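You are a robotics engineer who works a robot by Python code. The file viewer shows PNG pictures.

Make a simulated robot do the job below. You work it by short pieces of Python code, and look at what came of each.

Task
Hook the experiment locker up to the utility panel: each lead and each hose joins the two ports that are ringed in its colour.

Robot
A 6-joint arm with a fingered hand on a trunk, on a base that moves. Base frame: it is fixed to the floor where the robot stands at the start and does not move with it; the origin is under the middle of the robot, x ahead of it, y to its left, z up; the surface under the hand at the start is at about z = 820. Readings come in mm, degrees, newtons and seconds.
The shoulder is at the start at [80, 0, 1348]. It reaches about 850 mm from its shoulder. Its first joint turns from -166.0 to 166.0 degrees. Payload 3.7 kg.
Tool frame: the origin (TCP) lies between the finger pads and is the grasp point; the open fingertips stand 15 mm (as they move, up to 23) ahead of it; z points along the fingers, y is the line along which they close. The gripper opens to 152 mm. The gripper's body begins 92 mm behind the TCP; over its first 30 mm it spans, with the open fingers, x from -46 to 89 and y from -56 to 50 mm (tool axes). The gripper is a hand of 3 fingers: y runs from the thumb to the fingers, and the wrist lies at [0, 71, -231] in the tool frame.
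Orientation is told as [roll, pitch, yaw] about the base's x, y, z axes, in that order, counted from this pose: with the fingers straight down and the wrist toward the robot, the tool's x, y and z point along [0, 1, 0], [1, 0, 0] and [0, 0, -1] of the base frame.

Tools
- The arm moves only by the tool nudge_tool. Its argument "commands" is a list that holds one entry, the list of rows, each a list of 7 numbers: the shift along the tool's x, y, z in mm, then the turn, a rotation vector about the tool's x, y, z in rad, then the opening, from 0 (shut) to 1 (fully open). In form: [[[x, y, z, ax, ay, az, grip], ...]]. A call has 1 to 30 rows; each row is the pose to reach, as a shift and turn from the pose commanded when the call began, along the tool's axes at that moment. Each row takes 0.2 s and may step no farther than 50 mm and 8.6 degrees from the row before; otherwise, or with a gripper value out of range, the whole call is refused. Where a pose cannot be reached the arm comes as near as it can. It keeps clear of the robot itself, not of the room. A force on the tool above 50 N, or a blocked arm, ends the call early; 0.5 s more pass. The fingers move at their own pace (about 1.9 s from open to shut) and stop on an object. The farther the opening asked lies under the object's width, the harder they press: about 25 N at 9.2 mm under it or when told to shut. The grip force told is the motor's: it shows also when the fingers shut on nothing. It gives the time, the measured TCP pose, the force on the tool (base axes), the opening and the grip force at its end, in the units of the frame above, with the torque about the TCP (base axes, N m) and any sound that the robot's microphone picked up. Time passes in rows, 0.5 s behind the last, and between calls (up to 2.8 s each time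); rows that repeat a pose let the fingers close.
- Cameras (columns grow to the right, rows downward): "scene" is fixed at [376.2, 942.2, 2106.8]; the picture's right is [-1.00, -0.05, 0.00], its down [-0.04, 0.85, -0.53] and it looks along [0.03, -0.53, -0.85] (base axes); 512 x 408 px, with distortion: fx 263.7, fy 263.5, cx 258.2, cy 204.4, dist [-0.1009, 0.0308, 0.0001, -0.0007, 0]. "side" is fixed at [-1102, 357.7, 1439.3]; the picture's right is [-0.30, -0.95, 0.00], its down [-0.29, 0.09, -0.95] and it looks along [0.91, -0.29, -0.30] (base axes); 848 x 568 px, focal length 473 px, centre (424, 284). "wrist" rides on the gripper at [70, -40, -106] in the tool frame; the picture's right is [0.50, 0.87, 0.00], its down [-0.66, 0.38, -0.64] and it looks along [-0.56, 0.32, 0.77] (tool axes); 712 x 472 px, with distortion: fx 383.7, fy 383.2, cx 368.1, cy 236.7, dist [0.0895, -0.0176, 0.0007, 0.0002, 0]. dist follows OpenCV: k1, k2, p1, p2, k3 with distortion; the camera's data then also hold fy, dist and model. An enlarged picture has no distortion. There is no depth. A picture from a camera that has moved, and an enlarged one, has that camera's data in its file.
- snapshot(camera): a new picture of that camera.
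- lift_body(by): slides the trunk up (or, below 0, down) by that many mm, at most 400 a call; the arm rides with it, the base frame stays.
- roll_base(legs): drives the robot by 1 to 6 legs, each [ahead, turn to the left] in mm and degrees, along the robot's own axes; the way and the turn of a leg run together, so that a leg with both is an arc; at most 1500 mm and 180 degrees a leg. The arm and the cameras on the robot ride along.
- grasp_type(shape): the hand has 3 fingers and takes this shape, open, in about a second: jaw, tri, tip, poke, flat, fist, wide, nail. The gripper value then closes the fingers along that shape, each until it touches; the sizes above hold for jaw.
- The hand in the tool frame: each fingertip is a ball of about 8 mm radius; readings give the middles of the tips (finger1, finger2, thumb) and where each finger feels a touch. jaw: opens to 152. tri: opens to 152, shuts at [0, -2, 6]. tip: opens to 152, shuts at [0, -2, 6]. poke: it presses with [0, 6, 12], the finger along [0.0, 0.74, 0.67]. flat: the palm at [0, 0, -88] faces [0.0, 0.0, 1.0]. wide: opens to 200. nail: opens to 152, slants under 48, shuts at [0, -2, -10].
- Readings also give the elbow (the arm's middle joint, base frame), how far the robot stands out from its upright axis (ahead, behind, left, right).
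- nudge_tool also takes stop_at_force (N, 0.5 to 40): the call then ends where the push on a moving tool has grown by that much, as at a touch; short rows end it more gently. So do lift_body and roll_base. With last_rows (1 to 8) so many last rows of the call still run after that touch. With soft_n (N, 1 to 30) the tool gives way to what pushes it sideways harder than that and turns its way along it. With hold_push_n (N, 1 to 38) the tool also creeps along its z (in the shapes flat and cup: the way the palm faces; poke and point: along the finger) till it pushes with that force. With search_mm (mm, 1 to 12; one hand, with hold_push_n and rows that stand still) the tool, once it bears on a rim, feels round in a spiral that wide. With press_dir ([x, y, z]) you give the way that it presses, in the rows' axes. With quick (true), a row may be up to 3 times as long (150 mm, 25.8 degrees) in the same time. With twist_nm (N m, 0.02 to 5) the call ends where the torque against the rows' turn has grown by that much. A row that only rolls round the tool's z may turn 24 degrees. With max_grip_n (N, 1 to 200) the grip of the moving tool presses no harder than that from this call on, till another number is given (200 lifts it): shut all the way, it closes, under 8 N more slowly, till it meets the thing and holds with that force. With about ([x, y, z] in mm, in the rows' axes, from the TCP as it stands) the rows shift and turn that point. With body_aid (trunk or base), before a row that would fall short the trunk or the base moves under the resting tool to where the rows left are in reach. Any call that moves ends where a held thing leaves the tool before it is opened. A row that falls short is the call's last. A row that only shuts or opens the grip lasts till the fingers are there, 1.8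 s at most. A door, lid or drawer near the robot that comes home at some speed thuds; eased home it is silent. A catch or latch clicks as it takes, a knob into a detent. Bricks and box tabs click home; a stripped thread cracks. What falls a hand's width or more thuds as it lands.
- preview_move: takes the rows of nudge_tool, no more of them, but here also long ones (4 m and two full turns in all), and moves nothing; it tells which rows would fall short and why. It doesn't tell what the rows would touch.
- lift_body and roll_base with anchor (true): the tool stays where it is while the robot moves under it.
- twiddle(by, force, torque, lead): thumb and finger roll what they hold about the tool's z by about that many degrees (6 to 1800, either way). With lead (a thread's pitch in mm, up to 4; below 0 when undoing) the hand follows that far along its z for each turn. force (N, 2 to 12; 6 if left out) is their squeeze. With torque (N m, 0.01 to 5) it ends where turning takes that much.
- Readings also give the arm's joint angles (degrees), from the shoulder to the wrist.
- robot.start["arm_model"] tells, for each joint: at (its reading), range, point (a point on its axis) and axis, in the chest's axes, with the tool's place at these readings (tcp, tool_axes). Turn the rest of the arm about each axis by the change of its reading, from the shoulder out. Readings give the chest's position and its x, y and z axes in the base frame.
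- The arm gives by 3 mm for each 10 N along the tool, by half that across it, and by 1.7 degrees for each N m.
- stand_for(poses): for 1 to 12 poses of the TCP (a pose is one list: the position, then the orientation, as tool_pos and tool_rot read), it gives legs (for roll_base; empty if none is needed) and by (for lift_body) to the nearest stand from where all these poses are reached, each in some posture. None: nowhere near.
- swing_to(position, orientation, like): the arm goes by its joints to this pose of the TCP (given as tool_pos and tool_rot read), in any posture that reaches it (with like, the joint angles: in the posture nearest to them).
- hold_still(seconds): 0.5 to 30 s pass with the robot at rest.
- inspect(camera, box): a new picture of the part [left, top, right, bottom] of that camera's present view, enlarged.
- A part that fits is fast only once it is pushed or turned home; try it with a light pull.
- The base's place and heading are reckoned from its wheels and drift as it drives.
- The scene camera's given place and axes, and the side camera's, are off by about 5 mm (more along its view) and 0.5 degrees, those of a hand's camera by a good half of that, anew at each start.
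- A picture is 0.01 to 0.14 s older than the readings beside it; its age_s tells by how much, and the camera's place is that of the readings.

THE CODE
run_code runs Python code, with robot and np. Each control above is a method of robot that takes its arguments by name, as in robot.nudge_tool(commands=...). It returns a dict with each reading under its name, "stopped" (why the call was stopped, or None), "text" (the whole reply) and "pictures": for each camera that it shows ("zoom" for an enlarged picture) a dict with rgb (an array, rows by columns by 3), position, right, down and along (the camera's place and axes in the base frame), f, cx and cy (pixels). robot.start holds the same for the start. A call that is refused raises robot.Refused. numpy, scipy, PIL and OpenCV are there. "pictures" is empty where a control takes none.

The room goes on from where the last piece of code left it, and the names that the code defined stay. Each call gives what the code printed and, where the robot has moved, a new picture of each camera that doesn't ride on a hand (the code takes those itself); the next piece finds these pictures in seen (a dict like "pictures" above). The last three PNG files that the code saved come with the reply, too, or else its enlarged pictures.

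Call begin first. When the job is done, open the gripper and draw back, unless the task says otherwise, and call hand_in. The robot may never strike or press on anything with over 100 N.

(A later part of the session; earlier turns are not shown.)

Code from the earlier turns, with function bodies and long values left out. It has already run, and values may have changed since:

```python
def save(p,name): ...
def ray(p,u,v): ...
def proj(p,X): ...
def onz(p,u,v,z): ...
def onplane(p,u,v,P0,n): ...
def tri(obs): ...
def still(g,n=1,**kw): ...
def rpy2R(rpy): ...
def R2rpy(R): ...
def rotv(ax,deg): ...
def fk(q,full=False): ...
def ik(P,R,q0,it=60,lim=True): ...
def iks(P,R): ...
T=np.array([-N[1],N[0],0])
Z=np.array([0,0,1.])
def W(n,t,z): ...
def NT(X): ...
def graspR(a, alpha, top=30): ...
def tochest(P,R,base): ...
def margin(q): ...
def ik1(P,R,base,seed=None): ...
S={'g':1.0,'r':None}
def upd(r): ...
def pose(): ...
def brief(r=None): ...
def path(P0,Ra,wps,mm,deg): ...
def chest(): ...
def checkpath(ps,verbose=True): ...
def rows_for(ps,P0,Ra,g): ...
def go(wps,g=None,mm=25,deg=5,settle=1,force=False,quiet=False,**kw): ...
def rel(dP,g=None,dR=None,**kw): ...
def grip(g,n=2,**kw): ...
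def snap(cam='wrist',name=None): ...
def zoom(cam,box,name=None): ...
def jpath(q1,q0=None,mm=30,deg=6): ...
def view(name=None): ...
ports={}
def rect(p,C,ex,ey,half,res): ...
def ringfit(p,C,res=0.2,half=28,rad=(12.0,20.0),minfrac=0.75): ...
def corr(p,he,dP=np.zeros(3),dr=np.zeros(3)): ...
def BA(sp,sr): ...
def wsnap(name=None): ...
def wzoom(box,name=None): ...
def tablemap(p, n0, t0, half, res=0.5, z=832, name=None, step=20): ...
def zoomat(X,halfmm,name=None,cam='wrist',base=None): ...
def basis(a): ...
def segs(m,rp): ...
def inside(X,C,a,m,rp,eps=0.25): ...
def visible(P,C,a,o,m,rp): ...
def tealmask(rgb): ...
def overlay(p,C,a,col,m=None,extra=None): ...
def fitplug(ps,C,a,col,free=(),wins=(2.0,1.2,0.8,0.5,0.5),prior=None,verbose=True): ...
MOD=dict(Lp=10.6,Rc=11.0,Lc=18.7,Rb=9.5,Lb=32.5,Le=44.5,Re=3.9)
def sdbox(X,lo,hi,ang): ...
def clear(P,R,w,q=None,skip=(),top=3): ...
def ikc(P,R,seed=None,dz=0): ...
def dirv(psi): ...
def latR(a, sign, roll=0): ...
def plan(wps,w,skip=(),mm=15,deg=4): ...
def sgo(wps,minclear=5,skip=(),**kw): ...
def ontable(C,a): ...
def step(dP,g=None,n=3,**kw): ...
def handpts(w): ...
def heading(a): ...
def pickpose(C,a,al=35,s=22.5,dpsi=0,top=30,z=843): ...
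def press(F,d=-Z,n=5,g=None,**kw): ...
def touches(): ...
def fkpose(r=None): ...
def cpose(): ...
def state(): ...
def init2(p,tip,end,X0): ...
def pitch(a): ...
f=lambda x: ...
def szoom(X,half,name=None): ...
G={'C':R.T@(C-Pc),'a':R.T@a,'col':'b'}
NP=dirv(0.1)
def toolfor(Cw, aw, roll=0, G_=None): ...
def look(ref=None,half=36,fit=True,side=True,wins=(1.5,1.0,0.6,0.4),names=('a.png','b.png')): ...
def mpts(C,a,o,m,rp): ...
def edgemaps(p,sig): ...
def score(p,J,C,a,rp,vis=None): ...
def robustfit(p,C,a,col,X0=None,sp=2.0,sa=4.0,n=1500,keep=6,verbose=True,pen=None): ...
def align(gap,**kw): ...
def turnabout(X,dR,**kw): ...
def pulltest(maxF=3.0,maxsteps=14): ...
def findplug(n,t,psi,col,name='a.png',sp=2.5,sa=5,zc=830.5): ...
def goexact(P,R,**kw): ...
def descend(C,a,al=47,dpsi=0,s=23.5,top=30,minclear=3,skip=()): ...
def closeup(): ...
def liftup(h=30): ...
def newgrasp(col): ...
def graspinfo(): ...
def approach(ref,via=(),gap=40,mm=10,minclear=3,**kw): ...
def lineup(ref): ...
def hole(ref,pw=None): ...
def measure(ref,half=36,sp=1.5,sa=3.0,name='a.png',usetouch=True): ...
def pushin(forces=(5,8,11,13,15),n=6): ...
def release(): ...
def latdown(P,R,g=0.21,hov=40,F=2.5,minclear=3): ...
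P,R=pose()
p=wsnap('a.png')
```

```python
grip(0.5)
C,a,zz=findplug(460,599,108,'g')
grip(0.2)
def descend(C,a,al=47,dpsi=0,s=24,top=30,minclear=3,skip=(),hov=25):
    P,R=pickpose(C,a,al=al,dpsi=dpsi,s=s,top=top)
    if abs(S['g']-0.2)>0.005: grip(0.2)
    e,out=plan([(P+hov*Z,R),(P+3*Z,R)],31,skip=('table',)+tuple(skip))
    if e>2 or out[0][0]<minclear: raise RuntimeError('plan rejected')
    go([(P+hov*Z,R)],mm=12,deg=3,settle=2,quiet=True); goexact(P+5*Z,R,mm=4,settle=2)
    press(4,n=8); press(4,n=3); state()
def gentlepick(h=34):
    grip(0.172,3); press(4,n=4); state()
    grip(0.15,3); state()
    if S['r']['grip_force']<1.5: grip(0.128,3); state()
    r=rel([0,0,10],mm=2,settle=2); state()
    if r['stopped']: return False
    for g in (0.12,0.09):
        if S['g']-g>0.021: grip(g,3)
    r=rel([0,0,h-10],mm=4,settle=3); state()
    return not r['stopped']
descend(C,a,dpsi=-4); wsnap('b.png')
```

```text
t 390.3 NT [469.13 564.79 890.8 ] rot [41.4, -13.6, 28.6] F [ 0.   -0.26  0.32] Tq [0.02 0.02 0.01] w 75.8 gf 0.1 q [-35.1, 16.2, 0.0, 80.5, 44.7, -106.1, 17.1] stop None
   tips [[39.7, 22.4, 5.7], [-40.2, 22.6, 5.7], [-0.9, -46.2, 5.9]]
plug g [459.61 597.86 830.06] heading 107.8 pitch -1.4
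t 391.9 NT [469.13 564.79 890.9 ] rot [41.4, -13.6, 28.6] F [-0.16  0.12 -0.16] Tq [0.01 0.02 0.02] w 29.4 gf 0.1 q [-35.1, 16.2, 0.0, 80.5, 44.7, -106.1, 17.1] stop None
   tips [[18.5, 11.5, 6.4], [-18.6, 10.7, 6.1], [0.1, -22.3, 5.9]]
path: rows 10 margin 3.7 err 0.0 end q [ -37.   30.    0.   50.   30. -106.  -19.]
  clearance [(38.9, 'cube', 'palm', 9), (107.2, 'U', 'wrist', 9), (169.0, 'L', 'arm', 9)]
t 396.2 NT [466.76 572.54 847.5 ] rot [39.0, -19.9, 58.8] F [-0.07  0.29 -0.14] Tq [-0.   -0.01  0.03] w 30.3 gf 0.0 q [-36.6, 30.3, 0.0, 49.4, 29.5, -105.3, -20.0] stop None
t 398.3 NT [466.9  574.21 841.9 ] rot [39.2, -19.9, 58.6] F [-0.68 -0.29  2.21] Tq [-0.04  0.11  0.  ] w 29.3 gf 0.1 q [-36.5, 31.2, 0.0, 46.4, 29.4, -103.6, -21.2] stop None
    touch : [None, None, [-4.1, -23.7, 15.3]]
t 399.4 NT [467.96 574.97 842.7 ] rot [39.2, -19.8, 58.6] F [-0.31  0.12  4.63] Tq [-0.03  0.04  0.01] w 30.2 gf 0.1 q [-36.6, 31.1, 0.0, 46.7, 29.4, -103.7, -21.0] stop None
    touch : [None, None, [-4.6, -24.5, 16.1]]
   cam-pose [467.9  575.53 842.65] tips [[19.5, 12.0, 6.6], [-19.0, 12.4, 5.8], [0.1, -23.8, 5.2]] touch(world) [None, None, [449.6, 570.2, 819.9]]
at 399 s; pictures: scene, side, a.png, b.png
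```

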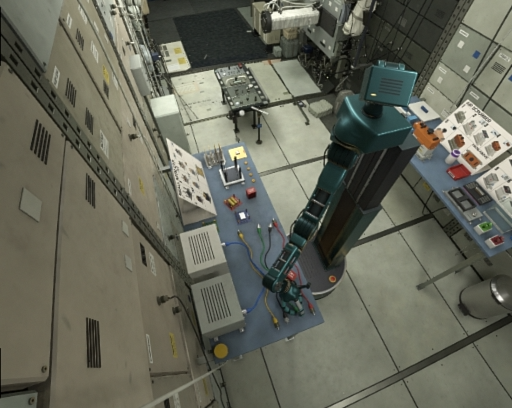

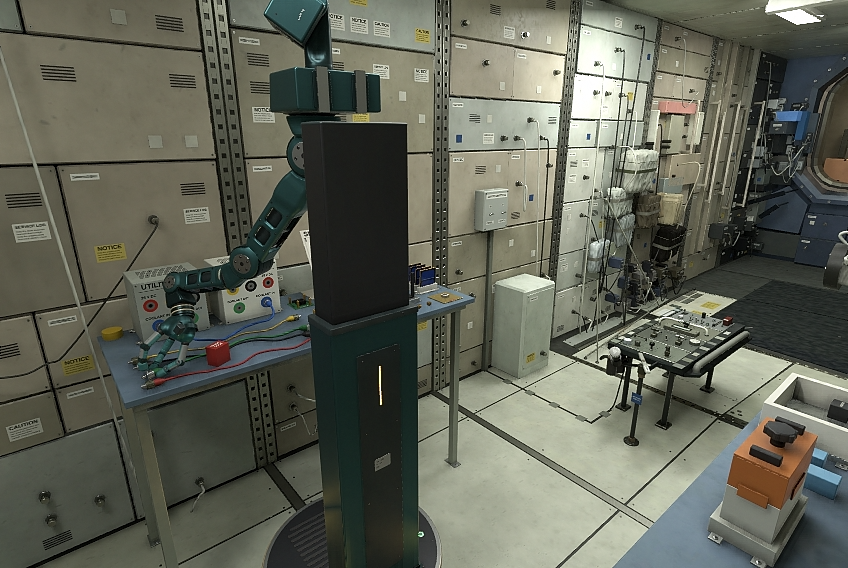

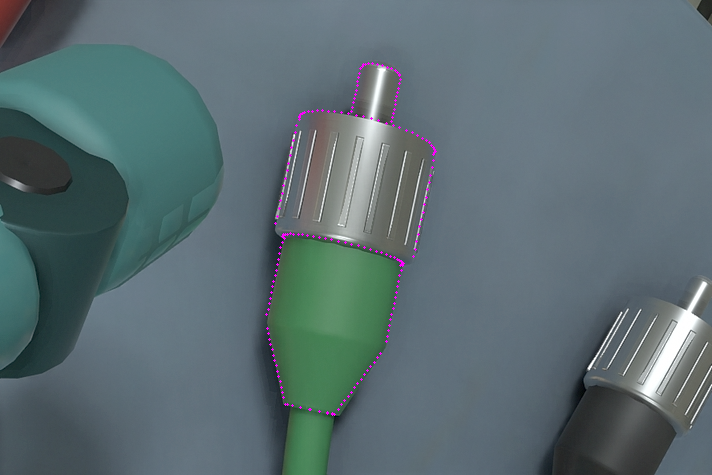

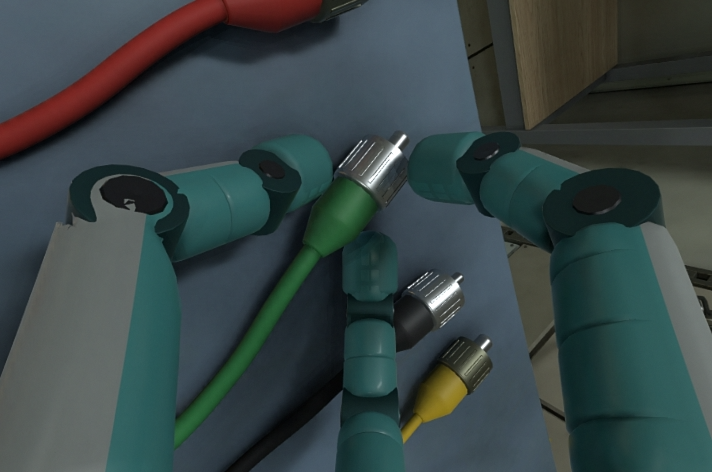

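```python
if gentlepick(): newgrasp('g'); graspinfo()
```

```text
t 400.7 NT [466.54 573.6  841.5 ] rot [39.0, -19.9, 58.7] F [-0.15 -0.09  1.8 ] Tq [-0.02 -0.   -0.03] w 24.6 gf 0.9 q [-36.6, 31.0, 0.0, 46.7, 29.3, -103.6, -21.0] stop None
    touch : [None, [-14.8, 3.8, 5.2], [-3.9, -18.1, 9.8]]
   tips [[16.1, 9.0, 4.9], [-17.1, 10.0, 5.9], [-0.1, -20.7, 5.9]]
t 402.0 NT [466.12 573.34 841.1 ] rot [39.0, -19.9, 58.7] F [-0.38 -0.38  3.48] Tq [ 0.01  0.05 -0.01] w 26.3 gf 0.4 q [-36.5, 31.0, 0.0, 46.6, 29.3, -103.6, -21.2] stop None
    touch : [None, [-13.9, 4.2, 4.8], [-3.9, -18.5, 11.9]]
   cam-pose [466.86 573.9  841.75] tips [[17.3, 10.1, 5.0], [-17.1, 10.0, 5.9], [-0.1, -20.7, 5.9]] touch(world) [None, [478.1, 572.6, 831.4], [453.4, 569.5, 824.5]]
t 403.4 NT [466.27 573.71 842.  ] rot [39.0, -20.1, 58.8] F [-0.19  0.24  3.99] Tq [0.14 0.07 0.02] w 25.5 gf 8.0 q [-36.7, 30.9, 0.0, 47.0, 29.2, -103.7, -21.0] stop None
    touch : [[12.3, 4.8, 11.4], [-12.1, 3.9, 4.3], [-3.2, -14.1, 5.8]]
   tips [[13.2, 7.3, 3.1], [-15.1, 9.0, 4.6], [-0.6, -20.5, 5.3]]
   cam-pose [466.87 574.29 843.83] tips [[13.2, 7.3, 3.1], [-15.1, 9.0, 4.6], [-0.6, -20.5, 5.3]] touch(world) [[460.8, 590.6, 844.4], [476.8, 573.4, 834.9], [457.4, 568.6, 832.9]]
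t 405.3 NT [467.83 574.37 850.1 ] rot [38.7, -19.9, 58.9] F [ 0.19  0.1  -0.58] Tq [-0.   -0.01 -0.01] w 25.5 gf 6.4 q [-36.8, 30.1, 0.0, 50.6, 29.4, -106.0, -19.4] stop None
    touch : [[10.1, 3.9, 13.1], [-12.4, 4.0, 4.5], [-3.3, -15.4, 6.3]]
   cam-pose [467.17 575.16 850.29] tips [[13.2, 7.1, 4.0], [-15.4, 9.1, 5.6], [-0.6, -20.5, 5.3]] touch(world) [[461.5, 591.0, 847.9], [477.4, 574.2, 841.1], [456.7, 569.0, 838.5]]
t 406.4 NT [467.87 574.46 850.1 ] rot [38.7, -20.0, 58.7] F [ 0.33 -0.01  0.03] Tq [ 0.01 -0.03 -0.01] w 24.5 gf 12.3 q [-36.8, 30.1, 0.0, 50.6, 29.4, -106.0, -19.4] stop None
    touch : [[4.0, 0.5, 7.9], [-12.2, 4.1, 4.1], [-1.2, -15.6, 4.6]]
   tips [[6.5, 4.5, 0.0], [-13.9, 8.3, 4.2], [-0.2, -18.3, 4.9]]
t 407.5 NT [467.87 574.46 850.2 ] rot [38.7, -20.0, 58.7] F [-0.02  0.09 -0.53] Tq [ 0.01 -0.01  0.  ] w 23.8 gf 17.3 q [-36.8, 30.1, 0.0, 50.6, 29.4, -106.0, -19.4] stop None
    touch : [[3.2, 0.5, 6.9], [-11.7, 4.9, 3.9], [-1.4, -15.1, 4.2]]
   tips [[5.6, 3.8, 1.0], [-13.4, 7.8, 4.5], [-0.2, -18.3, 4.9]]
t 409.8 NT [467.4  574.11 874.8 ] rot [38.7, -20.0, 58.7] F [ 0.39 -0.11 -0.45] Tq [ 0.02 -0.01 -0.01] w 23.8 gf 23.3 q [-36.7, 28.7, 0.0, 58.2, 30.4, -111.5, -16.1] stop None
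    touch : [[3.8, -0.1, 6.8], [-11.8, 4.6, 4.5], [-2.0, -15.3, 5.0]]
   cam-pose [467.62 575.57 874.23] tips [[5.6, 3.8, 1.0], [-13.4, 7.8, 4.5], [-0.2, -18.3, 4.9]] touch(world) [[464.0, 581.9, 871.4], [477.9, 575.3, 865.6], [456.6, 569.3, 864.2]]
   in hand [ 3.35 -0.2  30.  ] [0.42 0.22 0.88] changed [-3.15 -4.    4.  ] 7.8 deg heading 104.9 pitch -19.0
   in hand [ 3.32 -0.2  30.15] [0.42 0.22 0.88] changed [-0.03  0.01  0.15] 0.3 deg heading 105.1 pitch -18.8
   alpha 28.4 contacts (s,up,side) [[20.3, 11.5, 0.8], [27.9, 2.9, -11.0], [27.7, 1.1, 11.1]] TCP [27.9 11.9 -1.1]
at 410 s; pictures: scene, side, a.png
```

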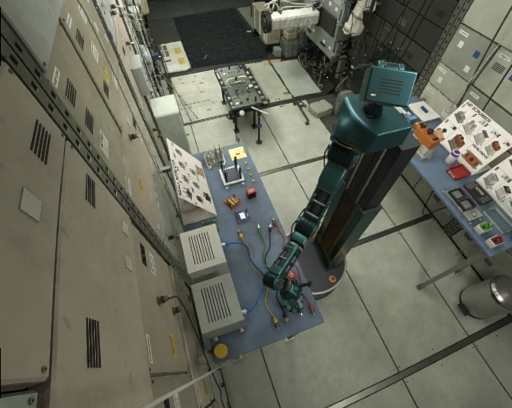

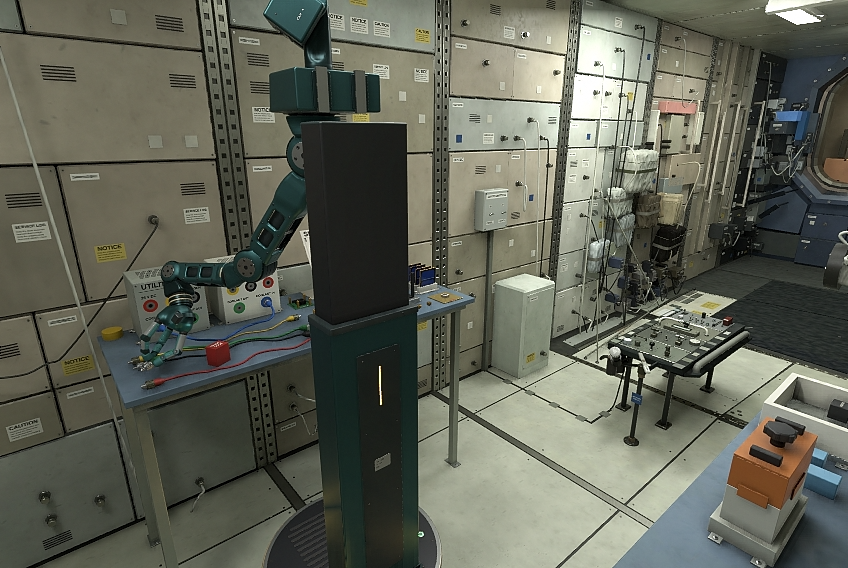

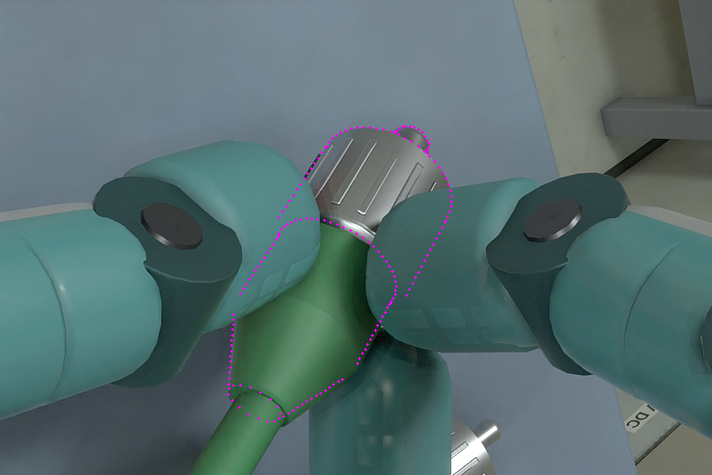

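```python
v1=toolfor(W(500,600,890),dirv(90)); v2=toolfor(W(620,570,925),dirv(65)); v3=toolfor(W(665,490,925),dirv(30))
sgo([v1,v2,v3],mm=10,deg=3,settle=2); state()
zoom('scene',[220,200,340,350],'a.png'); zoom('side',[100,255,310,395],'b.png');
```

```text
path: rows 23 margin 3.6 err 0.0 end q [-24.   8.   0.  93.  39. -71.  32.]
  clearance [(38.3, 'table', 'th2', 0), (44.6, 'U', 'f12', 22), (55.3, 'cube', 'palm', 5), (105.2, 'L', 'wrist', 13)]
t 417.6 NT [641.74 475.74 935.6 ] rot [57.8, -26.7, -23.7] F [ 0.03 -0.27 -0.1 ] Tq [ 0.01 -0.05  0.  ] w 24.7 gf 25.4 q [-24.3, 8.1, 0.0, 92.2, 39.3, -70.0, 31.4] stop None
    touch : [[2.8, 0.4, 5.3], [-12.2, 4.0, 4.4], [-1.8, -14.2, 3.9]]
   cam-pose [641.57 476.03 935.74] tips [[6.2, 3.6, 2.2], [-13.4, 7.8, 4.5], [0.0, -19.7, 4.1]] touch(world) [[646.2, 479.8, 935.5], [646.1, 467.5, 926.2], [635.5, 485.6, 926.1]]
at 418 s; pictures: scene, side, a.png, b.png
```

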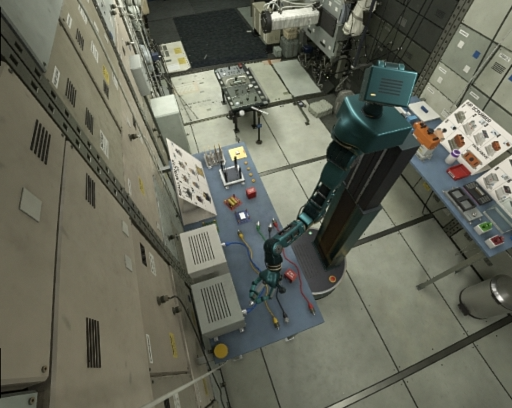

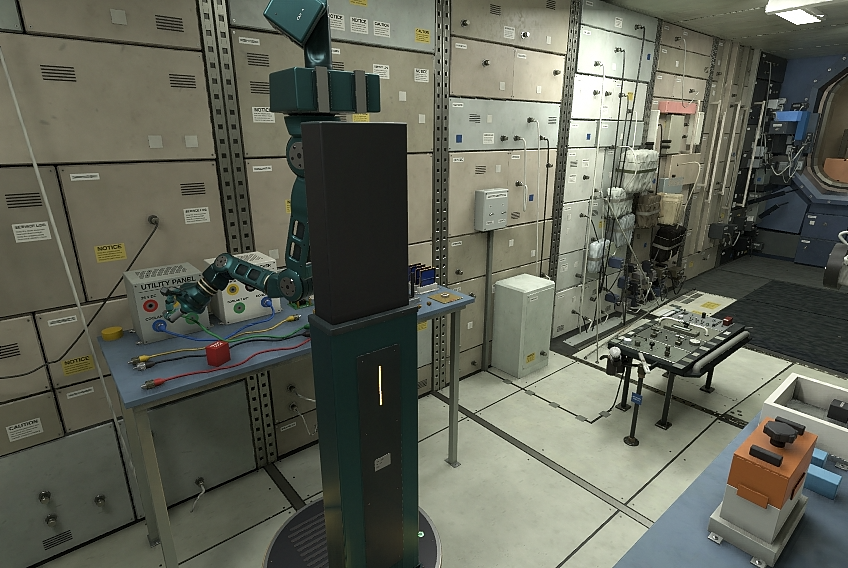

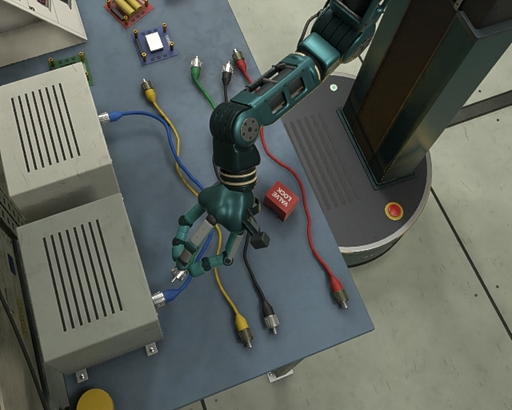

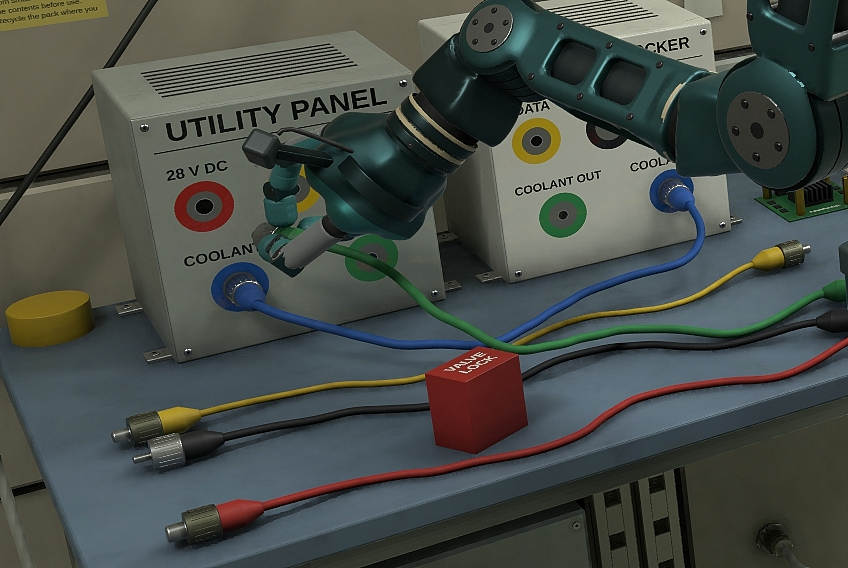

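```python
measure(None,sp=1.5,sa=3)
approach('Ug',via=[toolfor(W(680,425,905),dirv(10))],gap=28)
measure('Ug'); align(19); measure('Ug'); align(12.5); measure('Ug',sp=1,sa=2); graspinfo()
zoomat(ports['Ug']-6*NP,16,'b.png'); zoom('scene',[220,200,340,350],'c.png');
```

```text
in hand [ 3.07 -0.49 28.5 ] [0.4 0.2 0.9] changed [-0.25 -0.29 -1.65] 1.9 deg heading 30.2 pitch -1.9
path: rows 11 margin 47.3 err 0.0 end q [-29.   7.   0.  82.  19. -41.  60.]
  clearance [(42.0, 'table', 'th1', 10), (60.4, 'cube', 'palm', 8), (73.9, 'L', 'f21', 10)]
path: rows 9 margin 47.3 err 0.0 end q [-31.   3.   0.  87.  17. -42.  63.]
  clearance [(33.6, 'U', 'f12', 8), (44.0, 'table', 'th1', 8), (60.4, 'cube', 'palm', 8)]
t 421.0 NT [653.88 408.07 885.5 ] rot [60.0, -27.5, -54.8] F [-0.08 -0.28 -0.7 ] Tq [ 0.02 -0.04 -0.04] w 24.5 gf 25.0 q [-30.9, 3.1, 0.0, 86.1, 16.6, -40.8, 63.2] stop None
    touch : [[3.7, 0.5, 6.5], [-12.2, 3.7, 3.6], [-1.3, -15.6, 3.7]]
   in hand [ 3.05 -0.85 28.23] [0.4  0.2  0.89] changed [-0.02 -0.36 -0.27] 0.2 deg heading 0.1 pitch 0.4
   ring off [ 0.32 -0.16  1.4 ] radii [12.12 19.95] frac 0.95
   tip-hole (n,t,z) [-17.22  -0.62   2.08] collar gap 27.8
t 422.5 NT [662.22 408.69 884.1 ] rot [59.5, -27.2, -54.5] F [-0.    0.26 -0.37] Tq [-0.01 -0.04 -0.02] w 24.3 gf 25.1 q [-30.0, 4.7, 0.0, 84.2, 18.0, -41.1, 61.9] stop None
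    touch : [[3.0, -0.8, 5.6], [-12.3, 4.3, 3.2], [-1.9, -14.8, 3.9]]
   in hand [ 2.1  -0.37 29.66] [0.38 0.22 0.9 ] changed [-0.95  0.48  1.43] 1.8 deg heading -1.4 pitch -1.0
   ring off [ 0.64  0.85 -0.33] radii [12.1  19.89] frac 0.80
   tip-hole (n,t,z) [-7.21 -0.95 -0.84] collar gap 17.8
t 424.0 NT [668.27 407.65 885.  ] rot [60.6, -27.3, -53.4] F [-0.11  0.12 -0.07] Tq [ 0.02 -0.03  0.02] w 24.5 gf 24.9 q [-28.8, 4.9, 0.0, 83.1, 21.3, -40.3, 57.0] stop None
    touch : [[2.8, -0.4, 6.4], [-11.9, 4.3, 3.5], [-2.4, -14.8, 3.7]]
   in hand [ 2.1  -0.18 29.86] [0.42 0.21 0.88] changed [-0.    0.19  0.21] 2.6 deg heading 1.7 pitch 2.1
   ring off [-0.32 -0.7   0.79] radii [12.19 20.06] frac 0.69
   tip-hole (n,t,z) [-1.77  0.52  0.22] collar gap 12.4
   alpha 28.0 contacts (s,up,side) [[20.5, 11.4, 1.1], [28.2, 3.8, -10.2], [28.1, 2.3, 11.1]] TCP [27.2 12.5 -0.5]
at 424 s; pictures: scene, side, a.png, b.png, c.png
```

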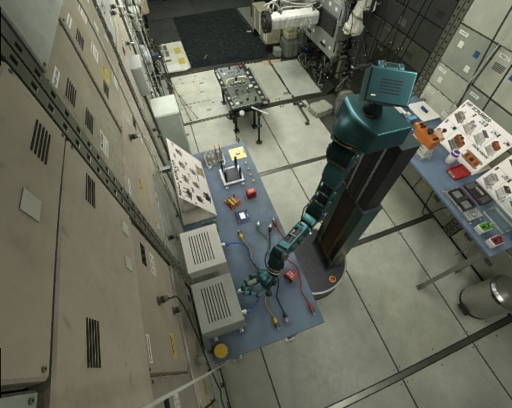

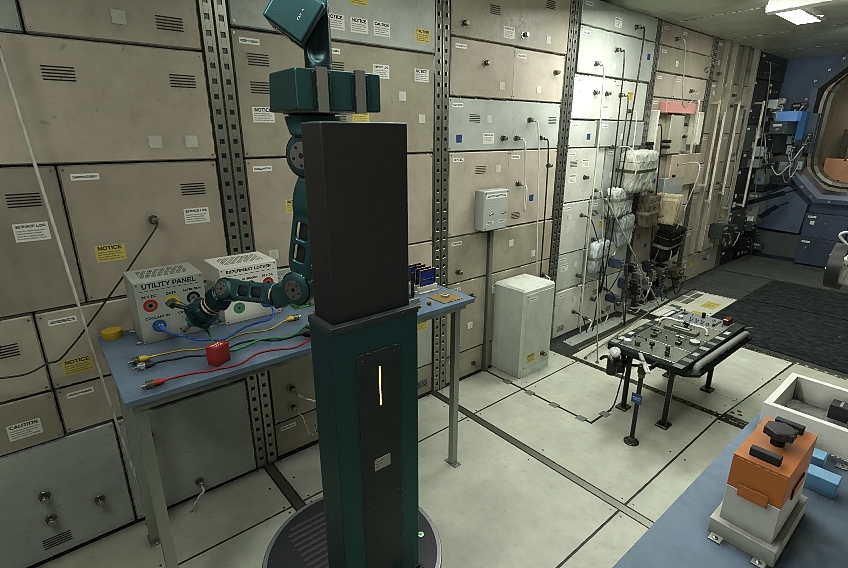

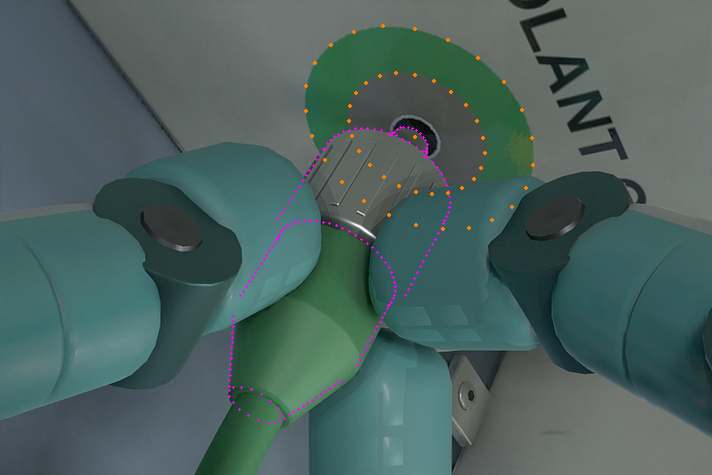

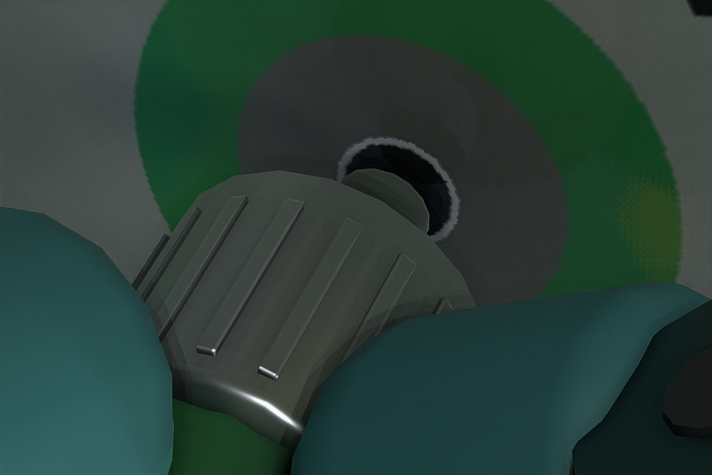

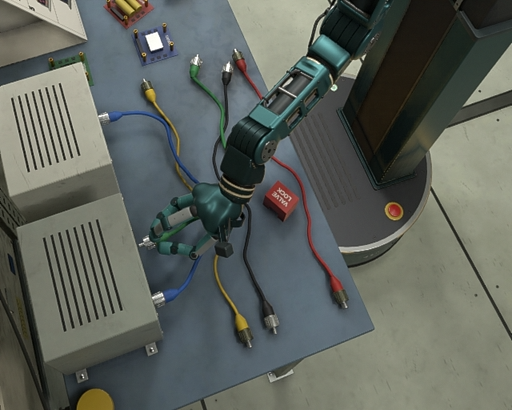

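```python
def enter(off=None,nsteps=11,target=6.8):
    n0=G['Pc']@NP; gap0=(G['H']-G['Cw'])@NP
    d=G['Cw']+MOD['Lp']*G['aw']-G['H']; lat=-(d-(d@NP)*NP)
    if off is not None: lat=lat+off
    step(lat+0.3*NP); tot=0.3
    for i in range(nsteps):
        r=step(0.8*NP); tot+=0.8; F=np.array(r['mean force']); gap=gap0-(cpose()[0]@NP-n0)
        print('   F',NT(F),'gap~%.1f cmd %.1f'%(gap,gap0-tot),'gf',r['grip_force'],r['stopped'] or '')
        if F@NP<-3.8 or gap0-tot<target-1.5 or r['stopped']: break
enter(off=0.2*Z)
zoomat(ports['Ug']-6*NP,16,'b.png'); zoomat(ports['Ug']-20*NP,45,'c.png',cam='scene');
```

```text
F [-0.02 -0.01 -0.26] gap~10.9 cmd 11.3 gf 25.3 
   F [-0.12  0.04 -0.36] gap~10.4 cmd 10.5 gf 25.4 
   F [ 0.03  0.3  -0.44] gap~10.2 cmd 9.7 gf 25.4 
   F [ 0.11 -0.28 -0.53] gap~8.9 cmd 8.9 gf 25.1 
   F [-0.75 -0.32 -1.74] gap~8.7 cmd 8.1 gf 25.0 
   F [-0.94 -1.38 -1.67] gap~8.7 cmd 7.3 gf 25.4 
   F [-2.23 -1.95 -1.33] gap~7.5 cmd 6.5 gf 24.5 
   F [-2.77 -1.85 -1.54] gap~7.0 cmd 5.7 gf 24.9 
   F [-2.99 -1.71 -0.96] gap~6.8 cmd 4.9 gf 25.1
at 435 s; pictures: scene, side, b.png, c.png
```

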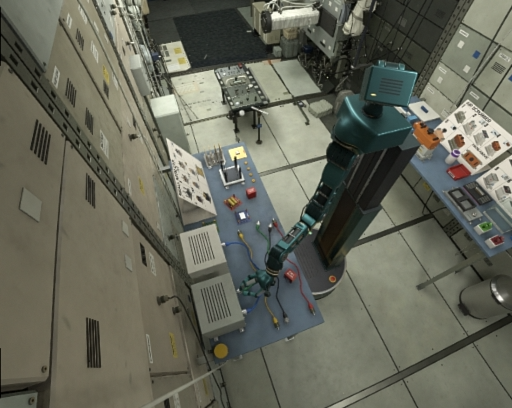

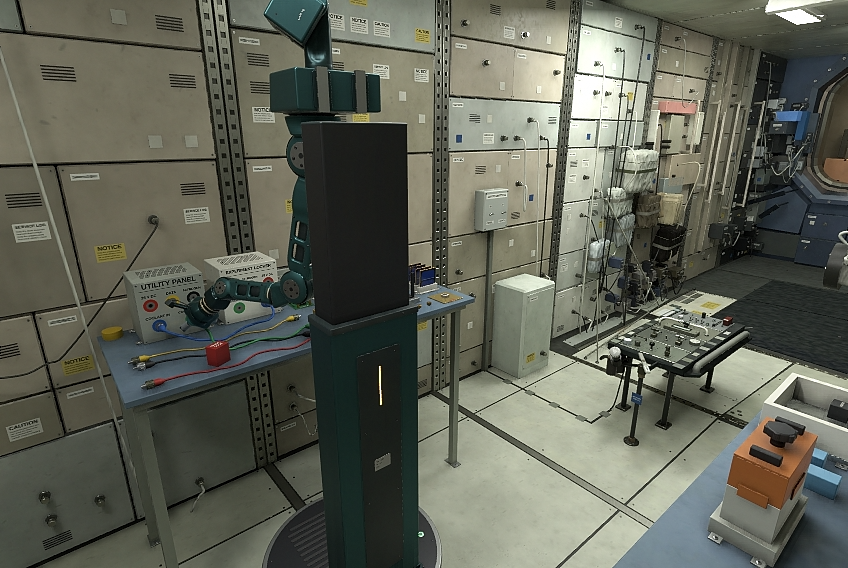

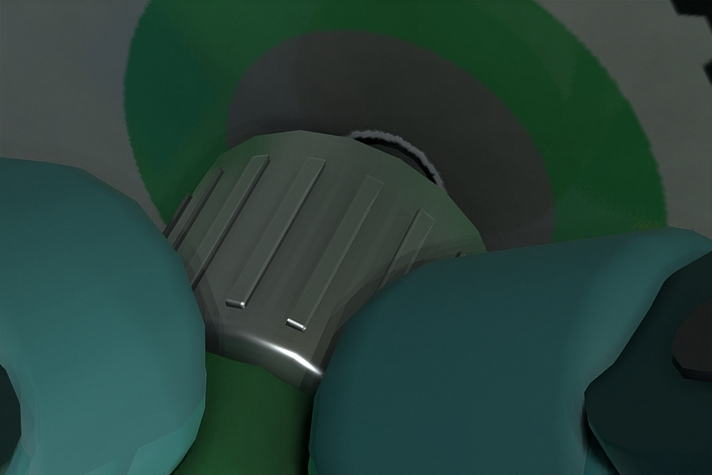

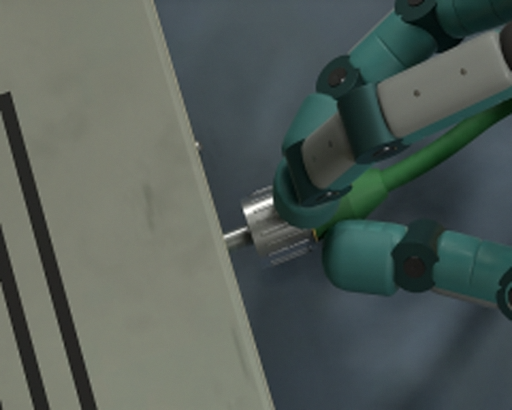

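```python
def pushin(forces=(6,9,12,14,16,18,20),n=6):
    n0=G['Pc']@NP; gap0=(G['H']-G['Cw'])@NP
    for F in forces:
        P,R=pose(); Fm=np.array(S['r']['mean force']); lat=(Fm@T)*T+np.clip(Fm[2]+0.4,-3,0)*Z; d=R.T@np.clip(lat*0.2,-0.6,0.6)
        r=upd(robot.nudge_tool(commands=[[[*map(float,d),0,0,0,S['g']]]*n],hold_push_n=F,press_dir=[float(x) for x in R.T@NP]))
        gap=gap0-(cpose()[0]@NP-n0)
        print('   push',F,'F',NT(r.get('mean force',r['contact_force'])),'gap~%.1f'%gap,'gf',r['grip_force'],'heard',r.get('heard'),r['stopped'] or '')
        if r.get('heard') or r['stopped']: return True
        if F>=9 and gap>6.6: print('   not entering'); return False
        if gap<-5: print('   fingers sliding'); return False
    return False
ok=pushin(); state()
zoomat(ports['Ug']-20*NP,45,'b.png',cam='scene'); zoomat(ports['Ug']-15*NP,36,'a.png')
```

```text
push 6 F [-5.04 -1.08 -0.76] gap~6.1 gf 24.8 heard None 
   push 9 F [-7.22 -1.14 -0.57] gap~3.1 gf 25.3 heard None 
   push 12 F [-11.15  -1.05  -0.43] gap~3.3 gf 25.2 heard None 
   push 14 F [-13.3   -0.91  -0.15] gap~1.6 gf 24.9 heard None 
   push 16 F [-13.69  -0.17  -0.01] gap~-1.4 gf 25.1 heard snap 
   cam-pose [682.56 408.3  884.7 ] tips [[7.5, 3.7, 2.0], [-13.4, 7.8, 4.5], [0.0, -17.8, 3.9]] touch(world) [[688.8, 410.4, 884.5], [683.2, 398.0, 874.4], [682.3, 419.5, 874.3]]
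at 444 s; pictures: scene, side, b.png, a.png
```

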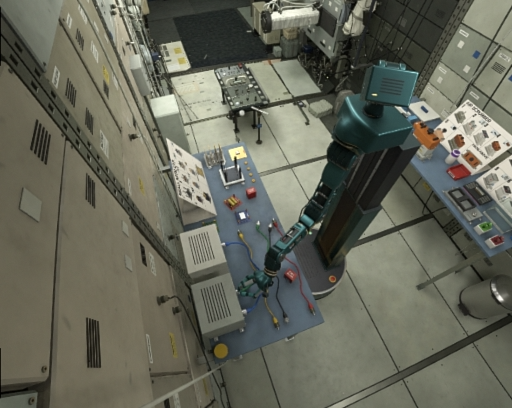

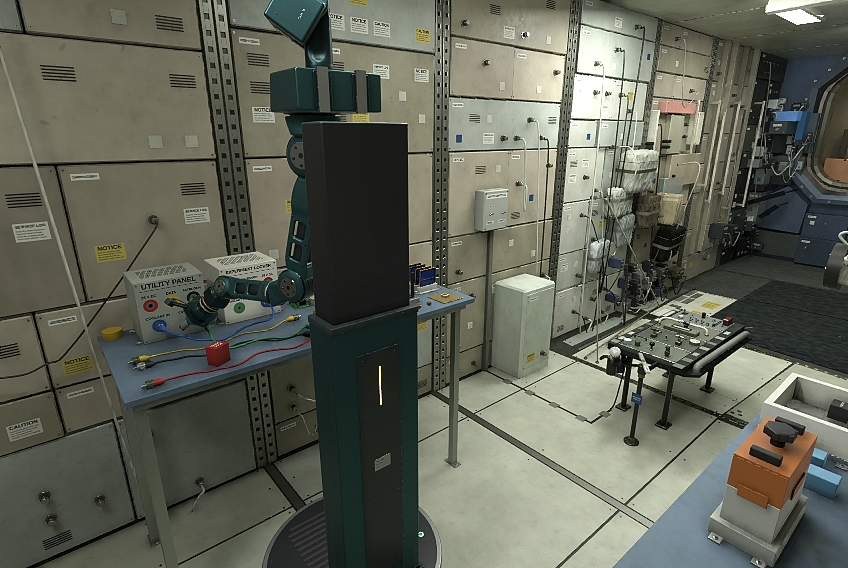

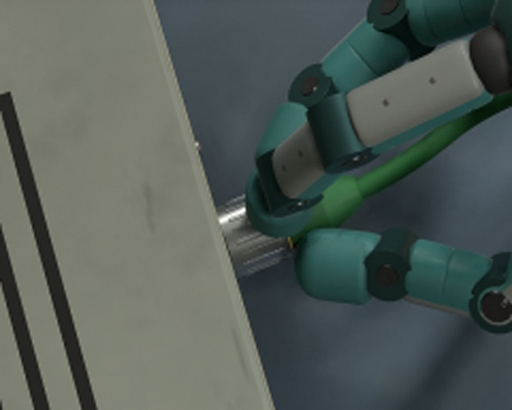

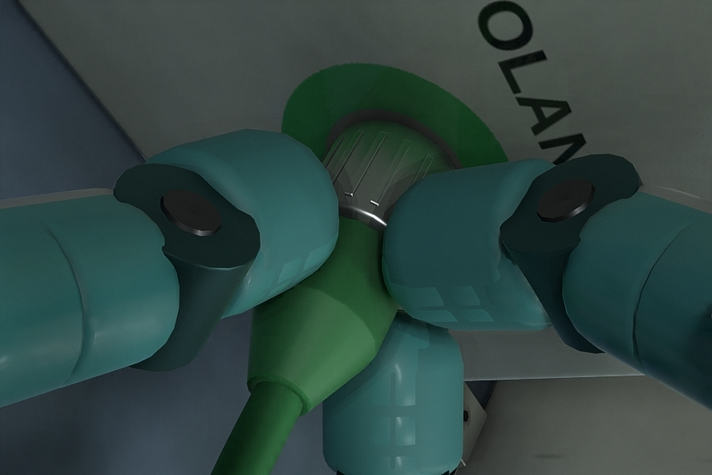

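```python
pulltest(); release(); grip(0.6)
sgo([(W(560,250,975),graspR(dirv(-20),42,15)),(W(510,130,930),graspR(dirv(-60),47,20))],settle=2)
p=wsnap('a.png'); tablemap(p,500,130,(150,130),0.3,z=830,name='b.png'); zoom('scene',[220,200,340,350],'c.png');
```

```text
pull: F [-8.01  0.3  -1.02] n 682.5  
   pull: F [-3.21 -0.22 -2.13] n 683.1  
   pull: F [-0.56  1.23 -1.81] n 682.9  
   pull: F [ 1.94  1.45 -0.23] n 683.7  
   pull: F [2.29 1.47 0.19] n 683.6  
   pull: F [ 3.96  1.37 -0.65] n 681.4  
t 454.3 NT [675.38 408.44 885.8 ] rot [60.7, -27.2, -53.5] F [0.14 0.37 0.1 ] Tq [-0.02  0.01  0.02] w 31.8 gf 0.0 q [-28.0, 6.1, 0.0, 81.8, 22.2, -40.4, 55.9] stop None
t 455.1 NT [671.33 407.49 886.3 ] rot [60.7, -27.2, -53.5] F [-0.4   0.38  0.42] Tq [-0.02  0.01  0.02] w 37.8 gf 0.1 q [-28.3, 5.3, 0.0, 83.1, 21.6, -40.9, 56.6] stop None
t 456.2 NT [662.45 406.33 894.8 ] rot [60.7, -27.2, -53.5] F [ 0.24 -0.74 -0.4 ] Tq [ 0.   -0.02  0.01] w 37.8 gf 0.1 q [-29.1, 3.6, 0.0, 87.1, 19.9, -42.6, 58.9] stop None
t 458.0 NT [636.79 407.42 938.8 ] rot [60.7, -27.2, -53.5] F [ 0.04  0.09 -0.1 ] Tq [-0.   -0.01 -0.01] w 37.8 gf 0.1 q [-31.5, -0.4, 0.0, 101.4, 14.8, -51.8, 66.1] stop None
t 459.2 NT [637.11 407.4  938.6 ] rot [60.7, -27.2, -53.5] F [ 0.16  0.25 -0.21] Tq [-0.01  0.01  0.01] w 90.5 gf 0.1 q [-31.5, -0.4, 0.0, 101.3, 14.8, -51.8, 66.1] stop None
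   tips [[45.9, 26.2, 6.2], [-45.7, 26.8, 6.8], [-0.1, -53.2, 5.8]]
path: rows 22 margin 16.0 err 0.0 end q [ -7. -17.   0. 127.  -5. -66. 122.]
  clearance [(41.5, 'U', 'f12', 0), (68.4, 'L', 'f12', 4), (74.9, 'table', 'f22', 21), (95.6, 'radio', 'f22', 21)]
t 463.0 NT [507.89 131.63 933.8 ] rot [41.1, -13.5, -113.1] F [-0.05  0.03 -0.44] Tq [0.02 0.01 0.01] w 90.6 gf 0.0 q [-7.8, -16.8, 0.0, 126.9, -5.9, -65.8, 122.5] stop None
at 463 s; pictures: scene, side, a.png, b.png, c.png
```

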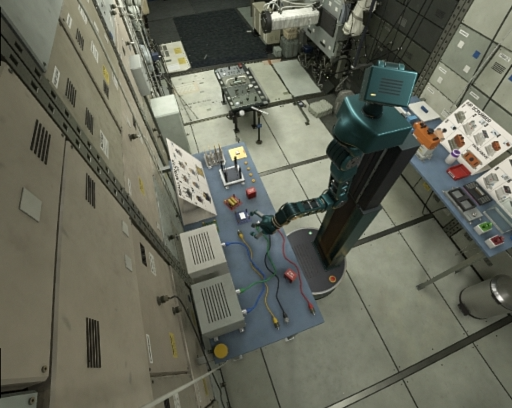

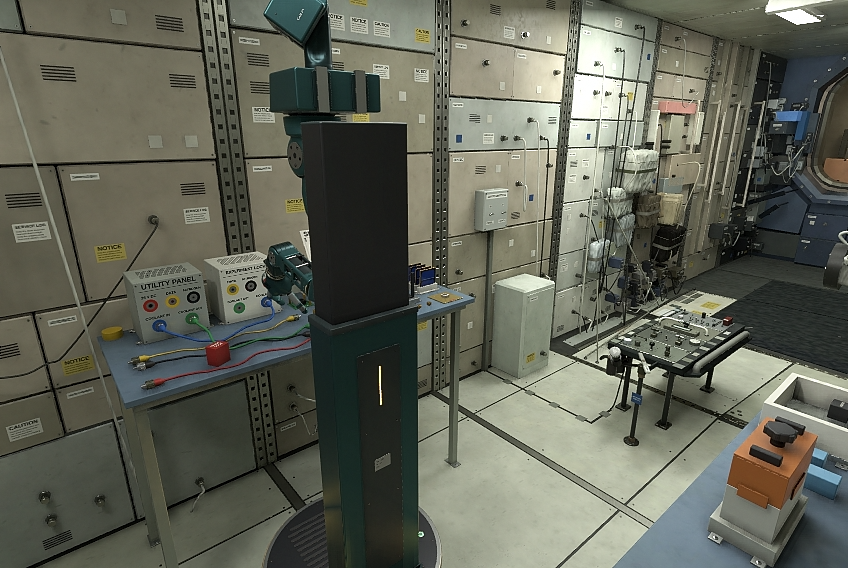

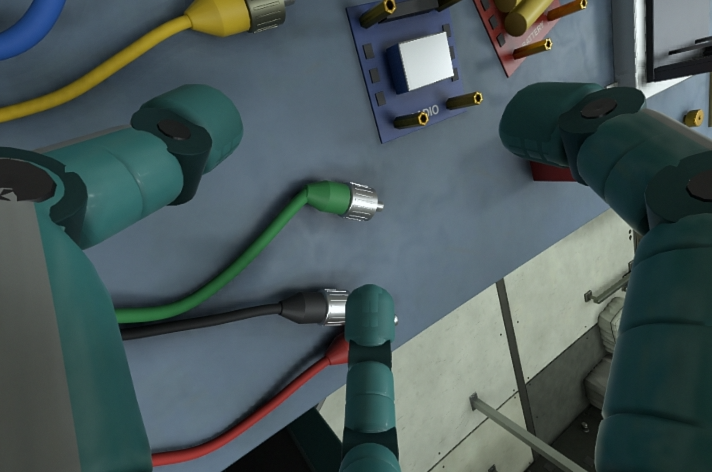

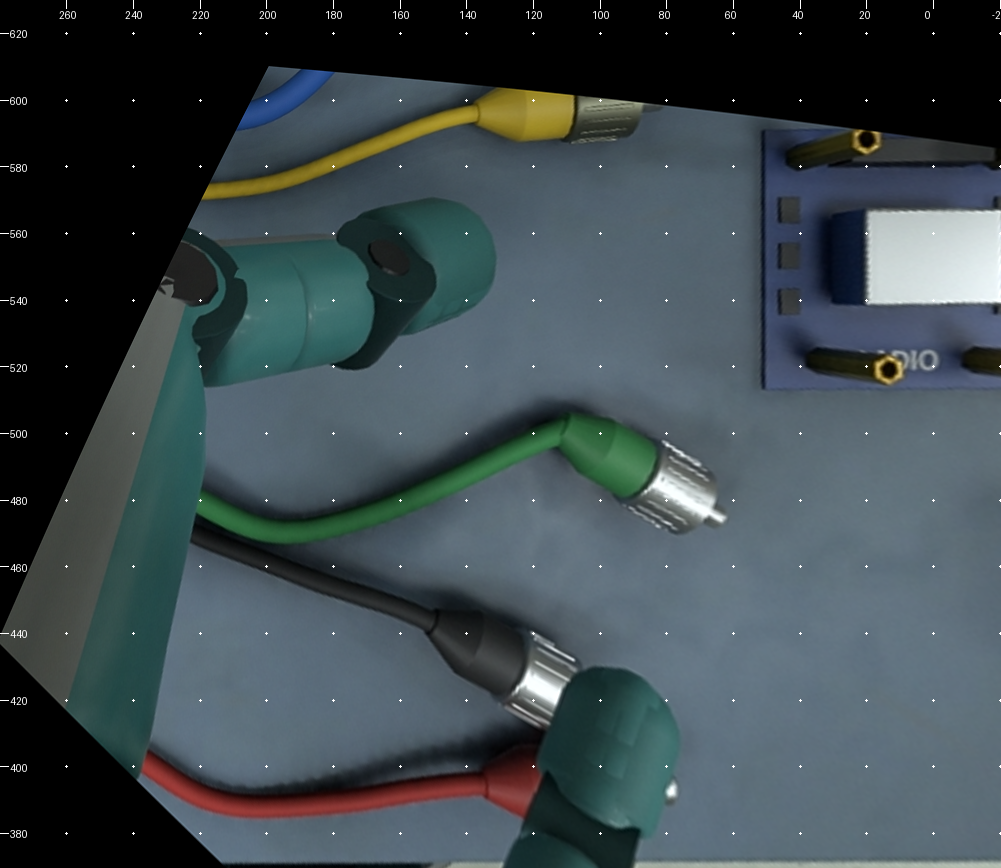

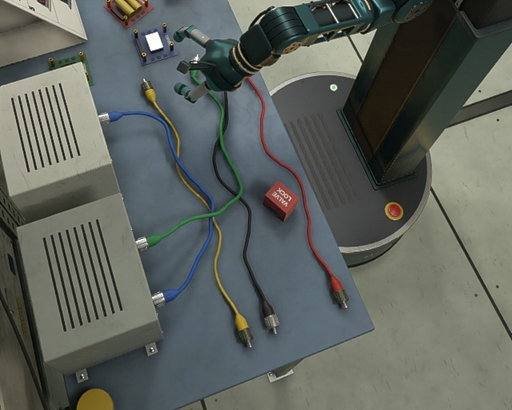

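```python
C,a,zz=findplug(479,70,-120,'g')
for dz in (0,-40,-80):
  for dpsi in (0,8,15):
    P,R=pickpose(C,a,al=47,dpsi=dpsi,s=24); q,e=ikc(P,R,[-20,-10,0,115,-30,-80,150],dz); print(dz,dpsi,np.round(q),round(e,1),clear(P,R,32,None,skip=('table',)))
```

```text
plug g [479.79  73.74 831.09] heading -120.8 pitch 1.2
0 0 [ -9.   4.   0.  90. -36. -78. 172.] 23.4 [(26.5, 'radio', 'th2'), (111.7, 'L', 'cam'), (117.4, 'batt', 'f12')]
0 8 [ -9.   0.   0.  94. -34. -74. 171.] 0.0 [(25.7, 'radio', 'f12'), (112.0, 'L', 'cam'), (114.9, 'batt', 'f12')]
0 15 [ -9.  -3.   0.  97. -31. -71. 165.] 0.0 [(23.1, 'radio', 'f12'), (113.1, 'batt', 'f12'), (114.2, 'L', 'cam')]
-40 0 [ -9.   3.   0.  98. -35. -85. 172.] 3.7 [(26.5, 'radio', 'th2'), (111.7, 'L', 'cam'), (117.4, 'batt', 'f12')]
-40 8 [ -9.   0.   0. 102. -33. -81. 167.] 0.0 [(25.7, 'radio', 'f12'), (112.0, 'L', 'cam'), (114.9, 'batt', 'f12')]
-40 15 [ -9.  -3.   0. 106. -30. -78. 161.] 0.0 [(23.1, 'radio', 'f12'), (113.1, 'batt', 'f12'), (114.2, 'L', 'cam')]
-80 0 [ -9.   4.   0. 106. -35. -92. 168.] 0.0 [(26.5, 'radio', 'th2'), (111.7, 'L', 'cam'), (117.4, 'batt', 'f12')]
-80 8 [ -9.   1.   0. 110. -32. -89. 162.] 0.0 [(25.7, 'radio', 'f12'), (112.0, 'L', 'cam'), (114.9, 'batt', 'f12')]
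-80 15 [ -9.  -2.   0. 113. -29. -86. 156.] 0.0 [(23.1, 'radio', 'f12'), (113.1, 'batt', 'f12'), (114.2, 'L', 'cam')]
at 463 s; pictures: a.png
```

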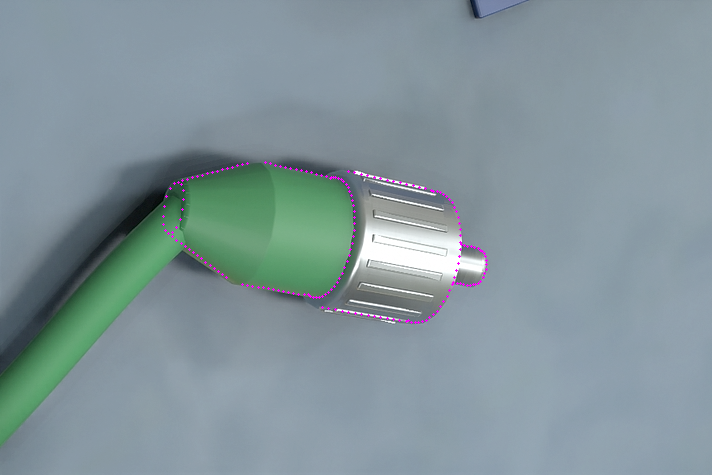

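```python
def trunk(by):
    r=upd(robot.lift_body(by=by,anchor=True)); brief(); print('   chest',r['chest position'])
grip(0.2); trunk(-80)
descend(C,a,dpsi=3); wsnap('b.png')
```

```text
t 464.8 NT [507.85 131.53 933.5 ] rot [41.1, -13.5, -113.1] F [-0.05 -0.07 -0.01] Tq [ 0.   -0.02  0.01] w 29.6 gf 0.0 q [-7.7, -16.8, 0.0, 126.8, -5.9, -65.8, 122.4] stop None
   tips [[17.2, 11.0, 5.2], [-16.6, 10.0, 4.7], [-0.3, -20.9, 5.1]]
t 466.6 NT [508.65 131.64 934.1 ] rot [41.1, -13.5, -113.0] F [ 0.15 -0.17 -0.1 ] Tq [-0.01  0.01  0.01] w 31.1 gf 0.0 q [-7.7, -11.0, 0.0, 140.6, -5.3, -85.3, 120.4] stop None
   chest [28.2, 223.3, 1320.2]
path: rows 15 margin 6.1 err 0.0 end q [ -9.   3.   0. 108. -34. -91. 166.]
  clearance [(27.8, 'radio', 'th2', 12), (111.5, 'L', 'cam', 11), (116.8, 'batt', 'f12', 14)]
t 471.9 NT [492.96  93.87 846.5 ] rot [39.2, -19.5, -162.7] F [ 0.01 -0.11 -0.08] Tq [ 0.01  0.02 -0.01] w 31.1 gf 0.0 q [-8.9, 3.2, 0.0, 107.0, -34.2, -89.6, 166.1] stop None
t 474.0 NT [493.76  93.44 842.7 ] rot [39.3, -19.4, -162.8] F [-0.04 -0.19  2.12] Tq [-0.   -0.06  0.  ] w 30.9 gf 0.1 q [-8.9, 3.0, 0.0, 106.0, -34.3, -88.6, 166.8] stop None
    touch : [None, None, [-4.9, -22.9, 15.0]]
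t 475.1 NT [493.22  93.44 842.9 ] rot [39.3, -19.4, -162.8] F [-0.55 -0.06  4.08] Tq [-0.07 -0.06 -0.01] w 31.6 gf 0.1 q [-9.0, 3.0, 0.0, 106.0, -34.4, -88.7, 166.8] stop None
    touch : [None, None, [-5.5, -25.1, 15.1]]
   cam-pose [492.59  93.79 842.61] tips [[20.2, 11.8, 5.2], [-20.1, 12.2, 6.2], [-0.2, -22.4, 6.5]] touch(world) [None, None, [510.7, 86.9, 820.0]]
at 475 s; pictures: scene, side, b.png
```

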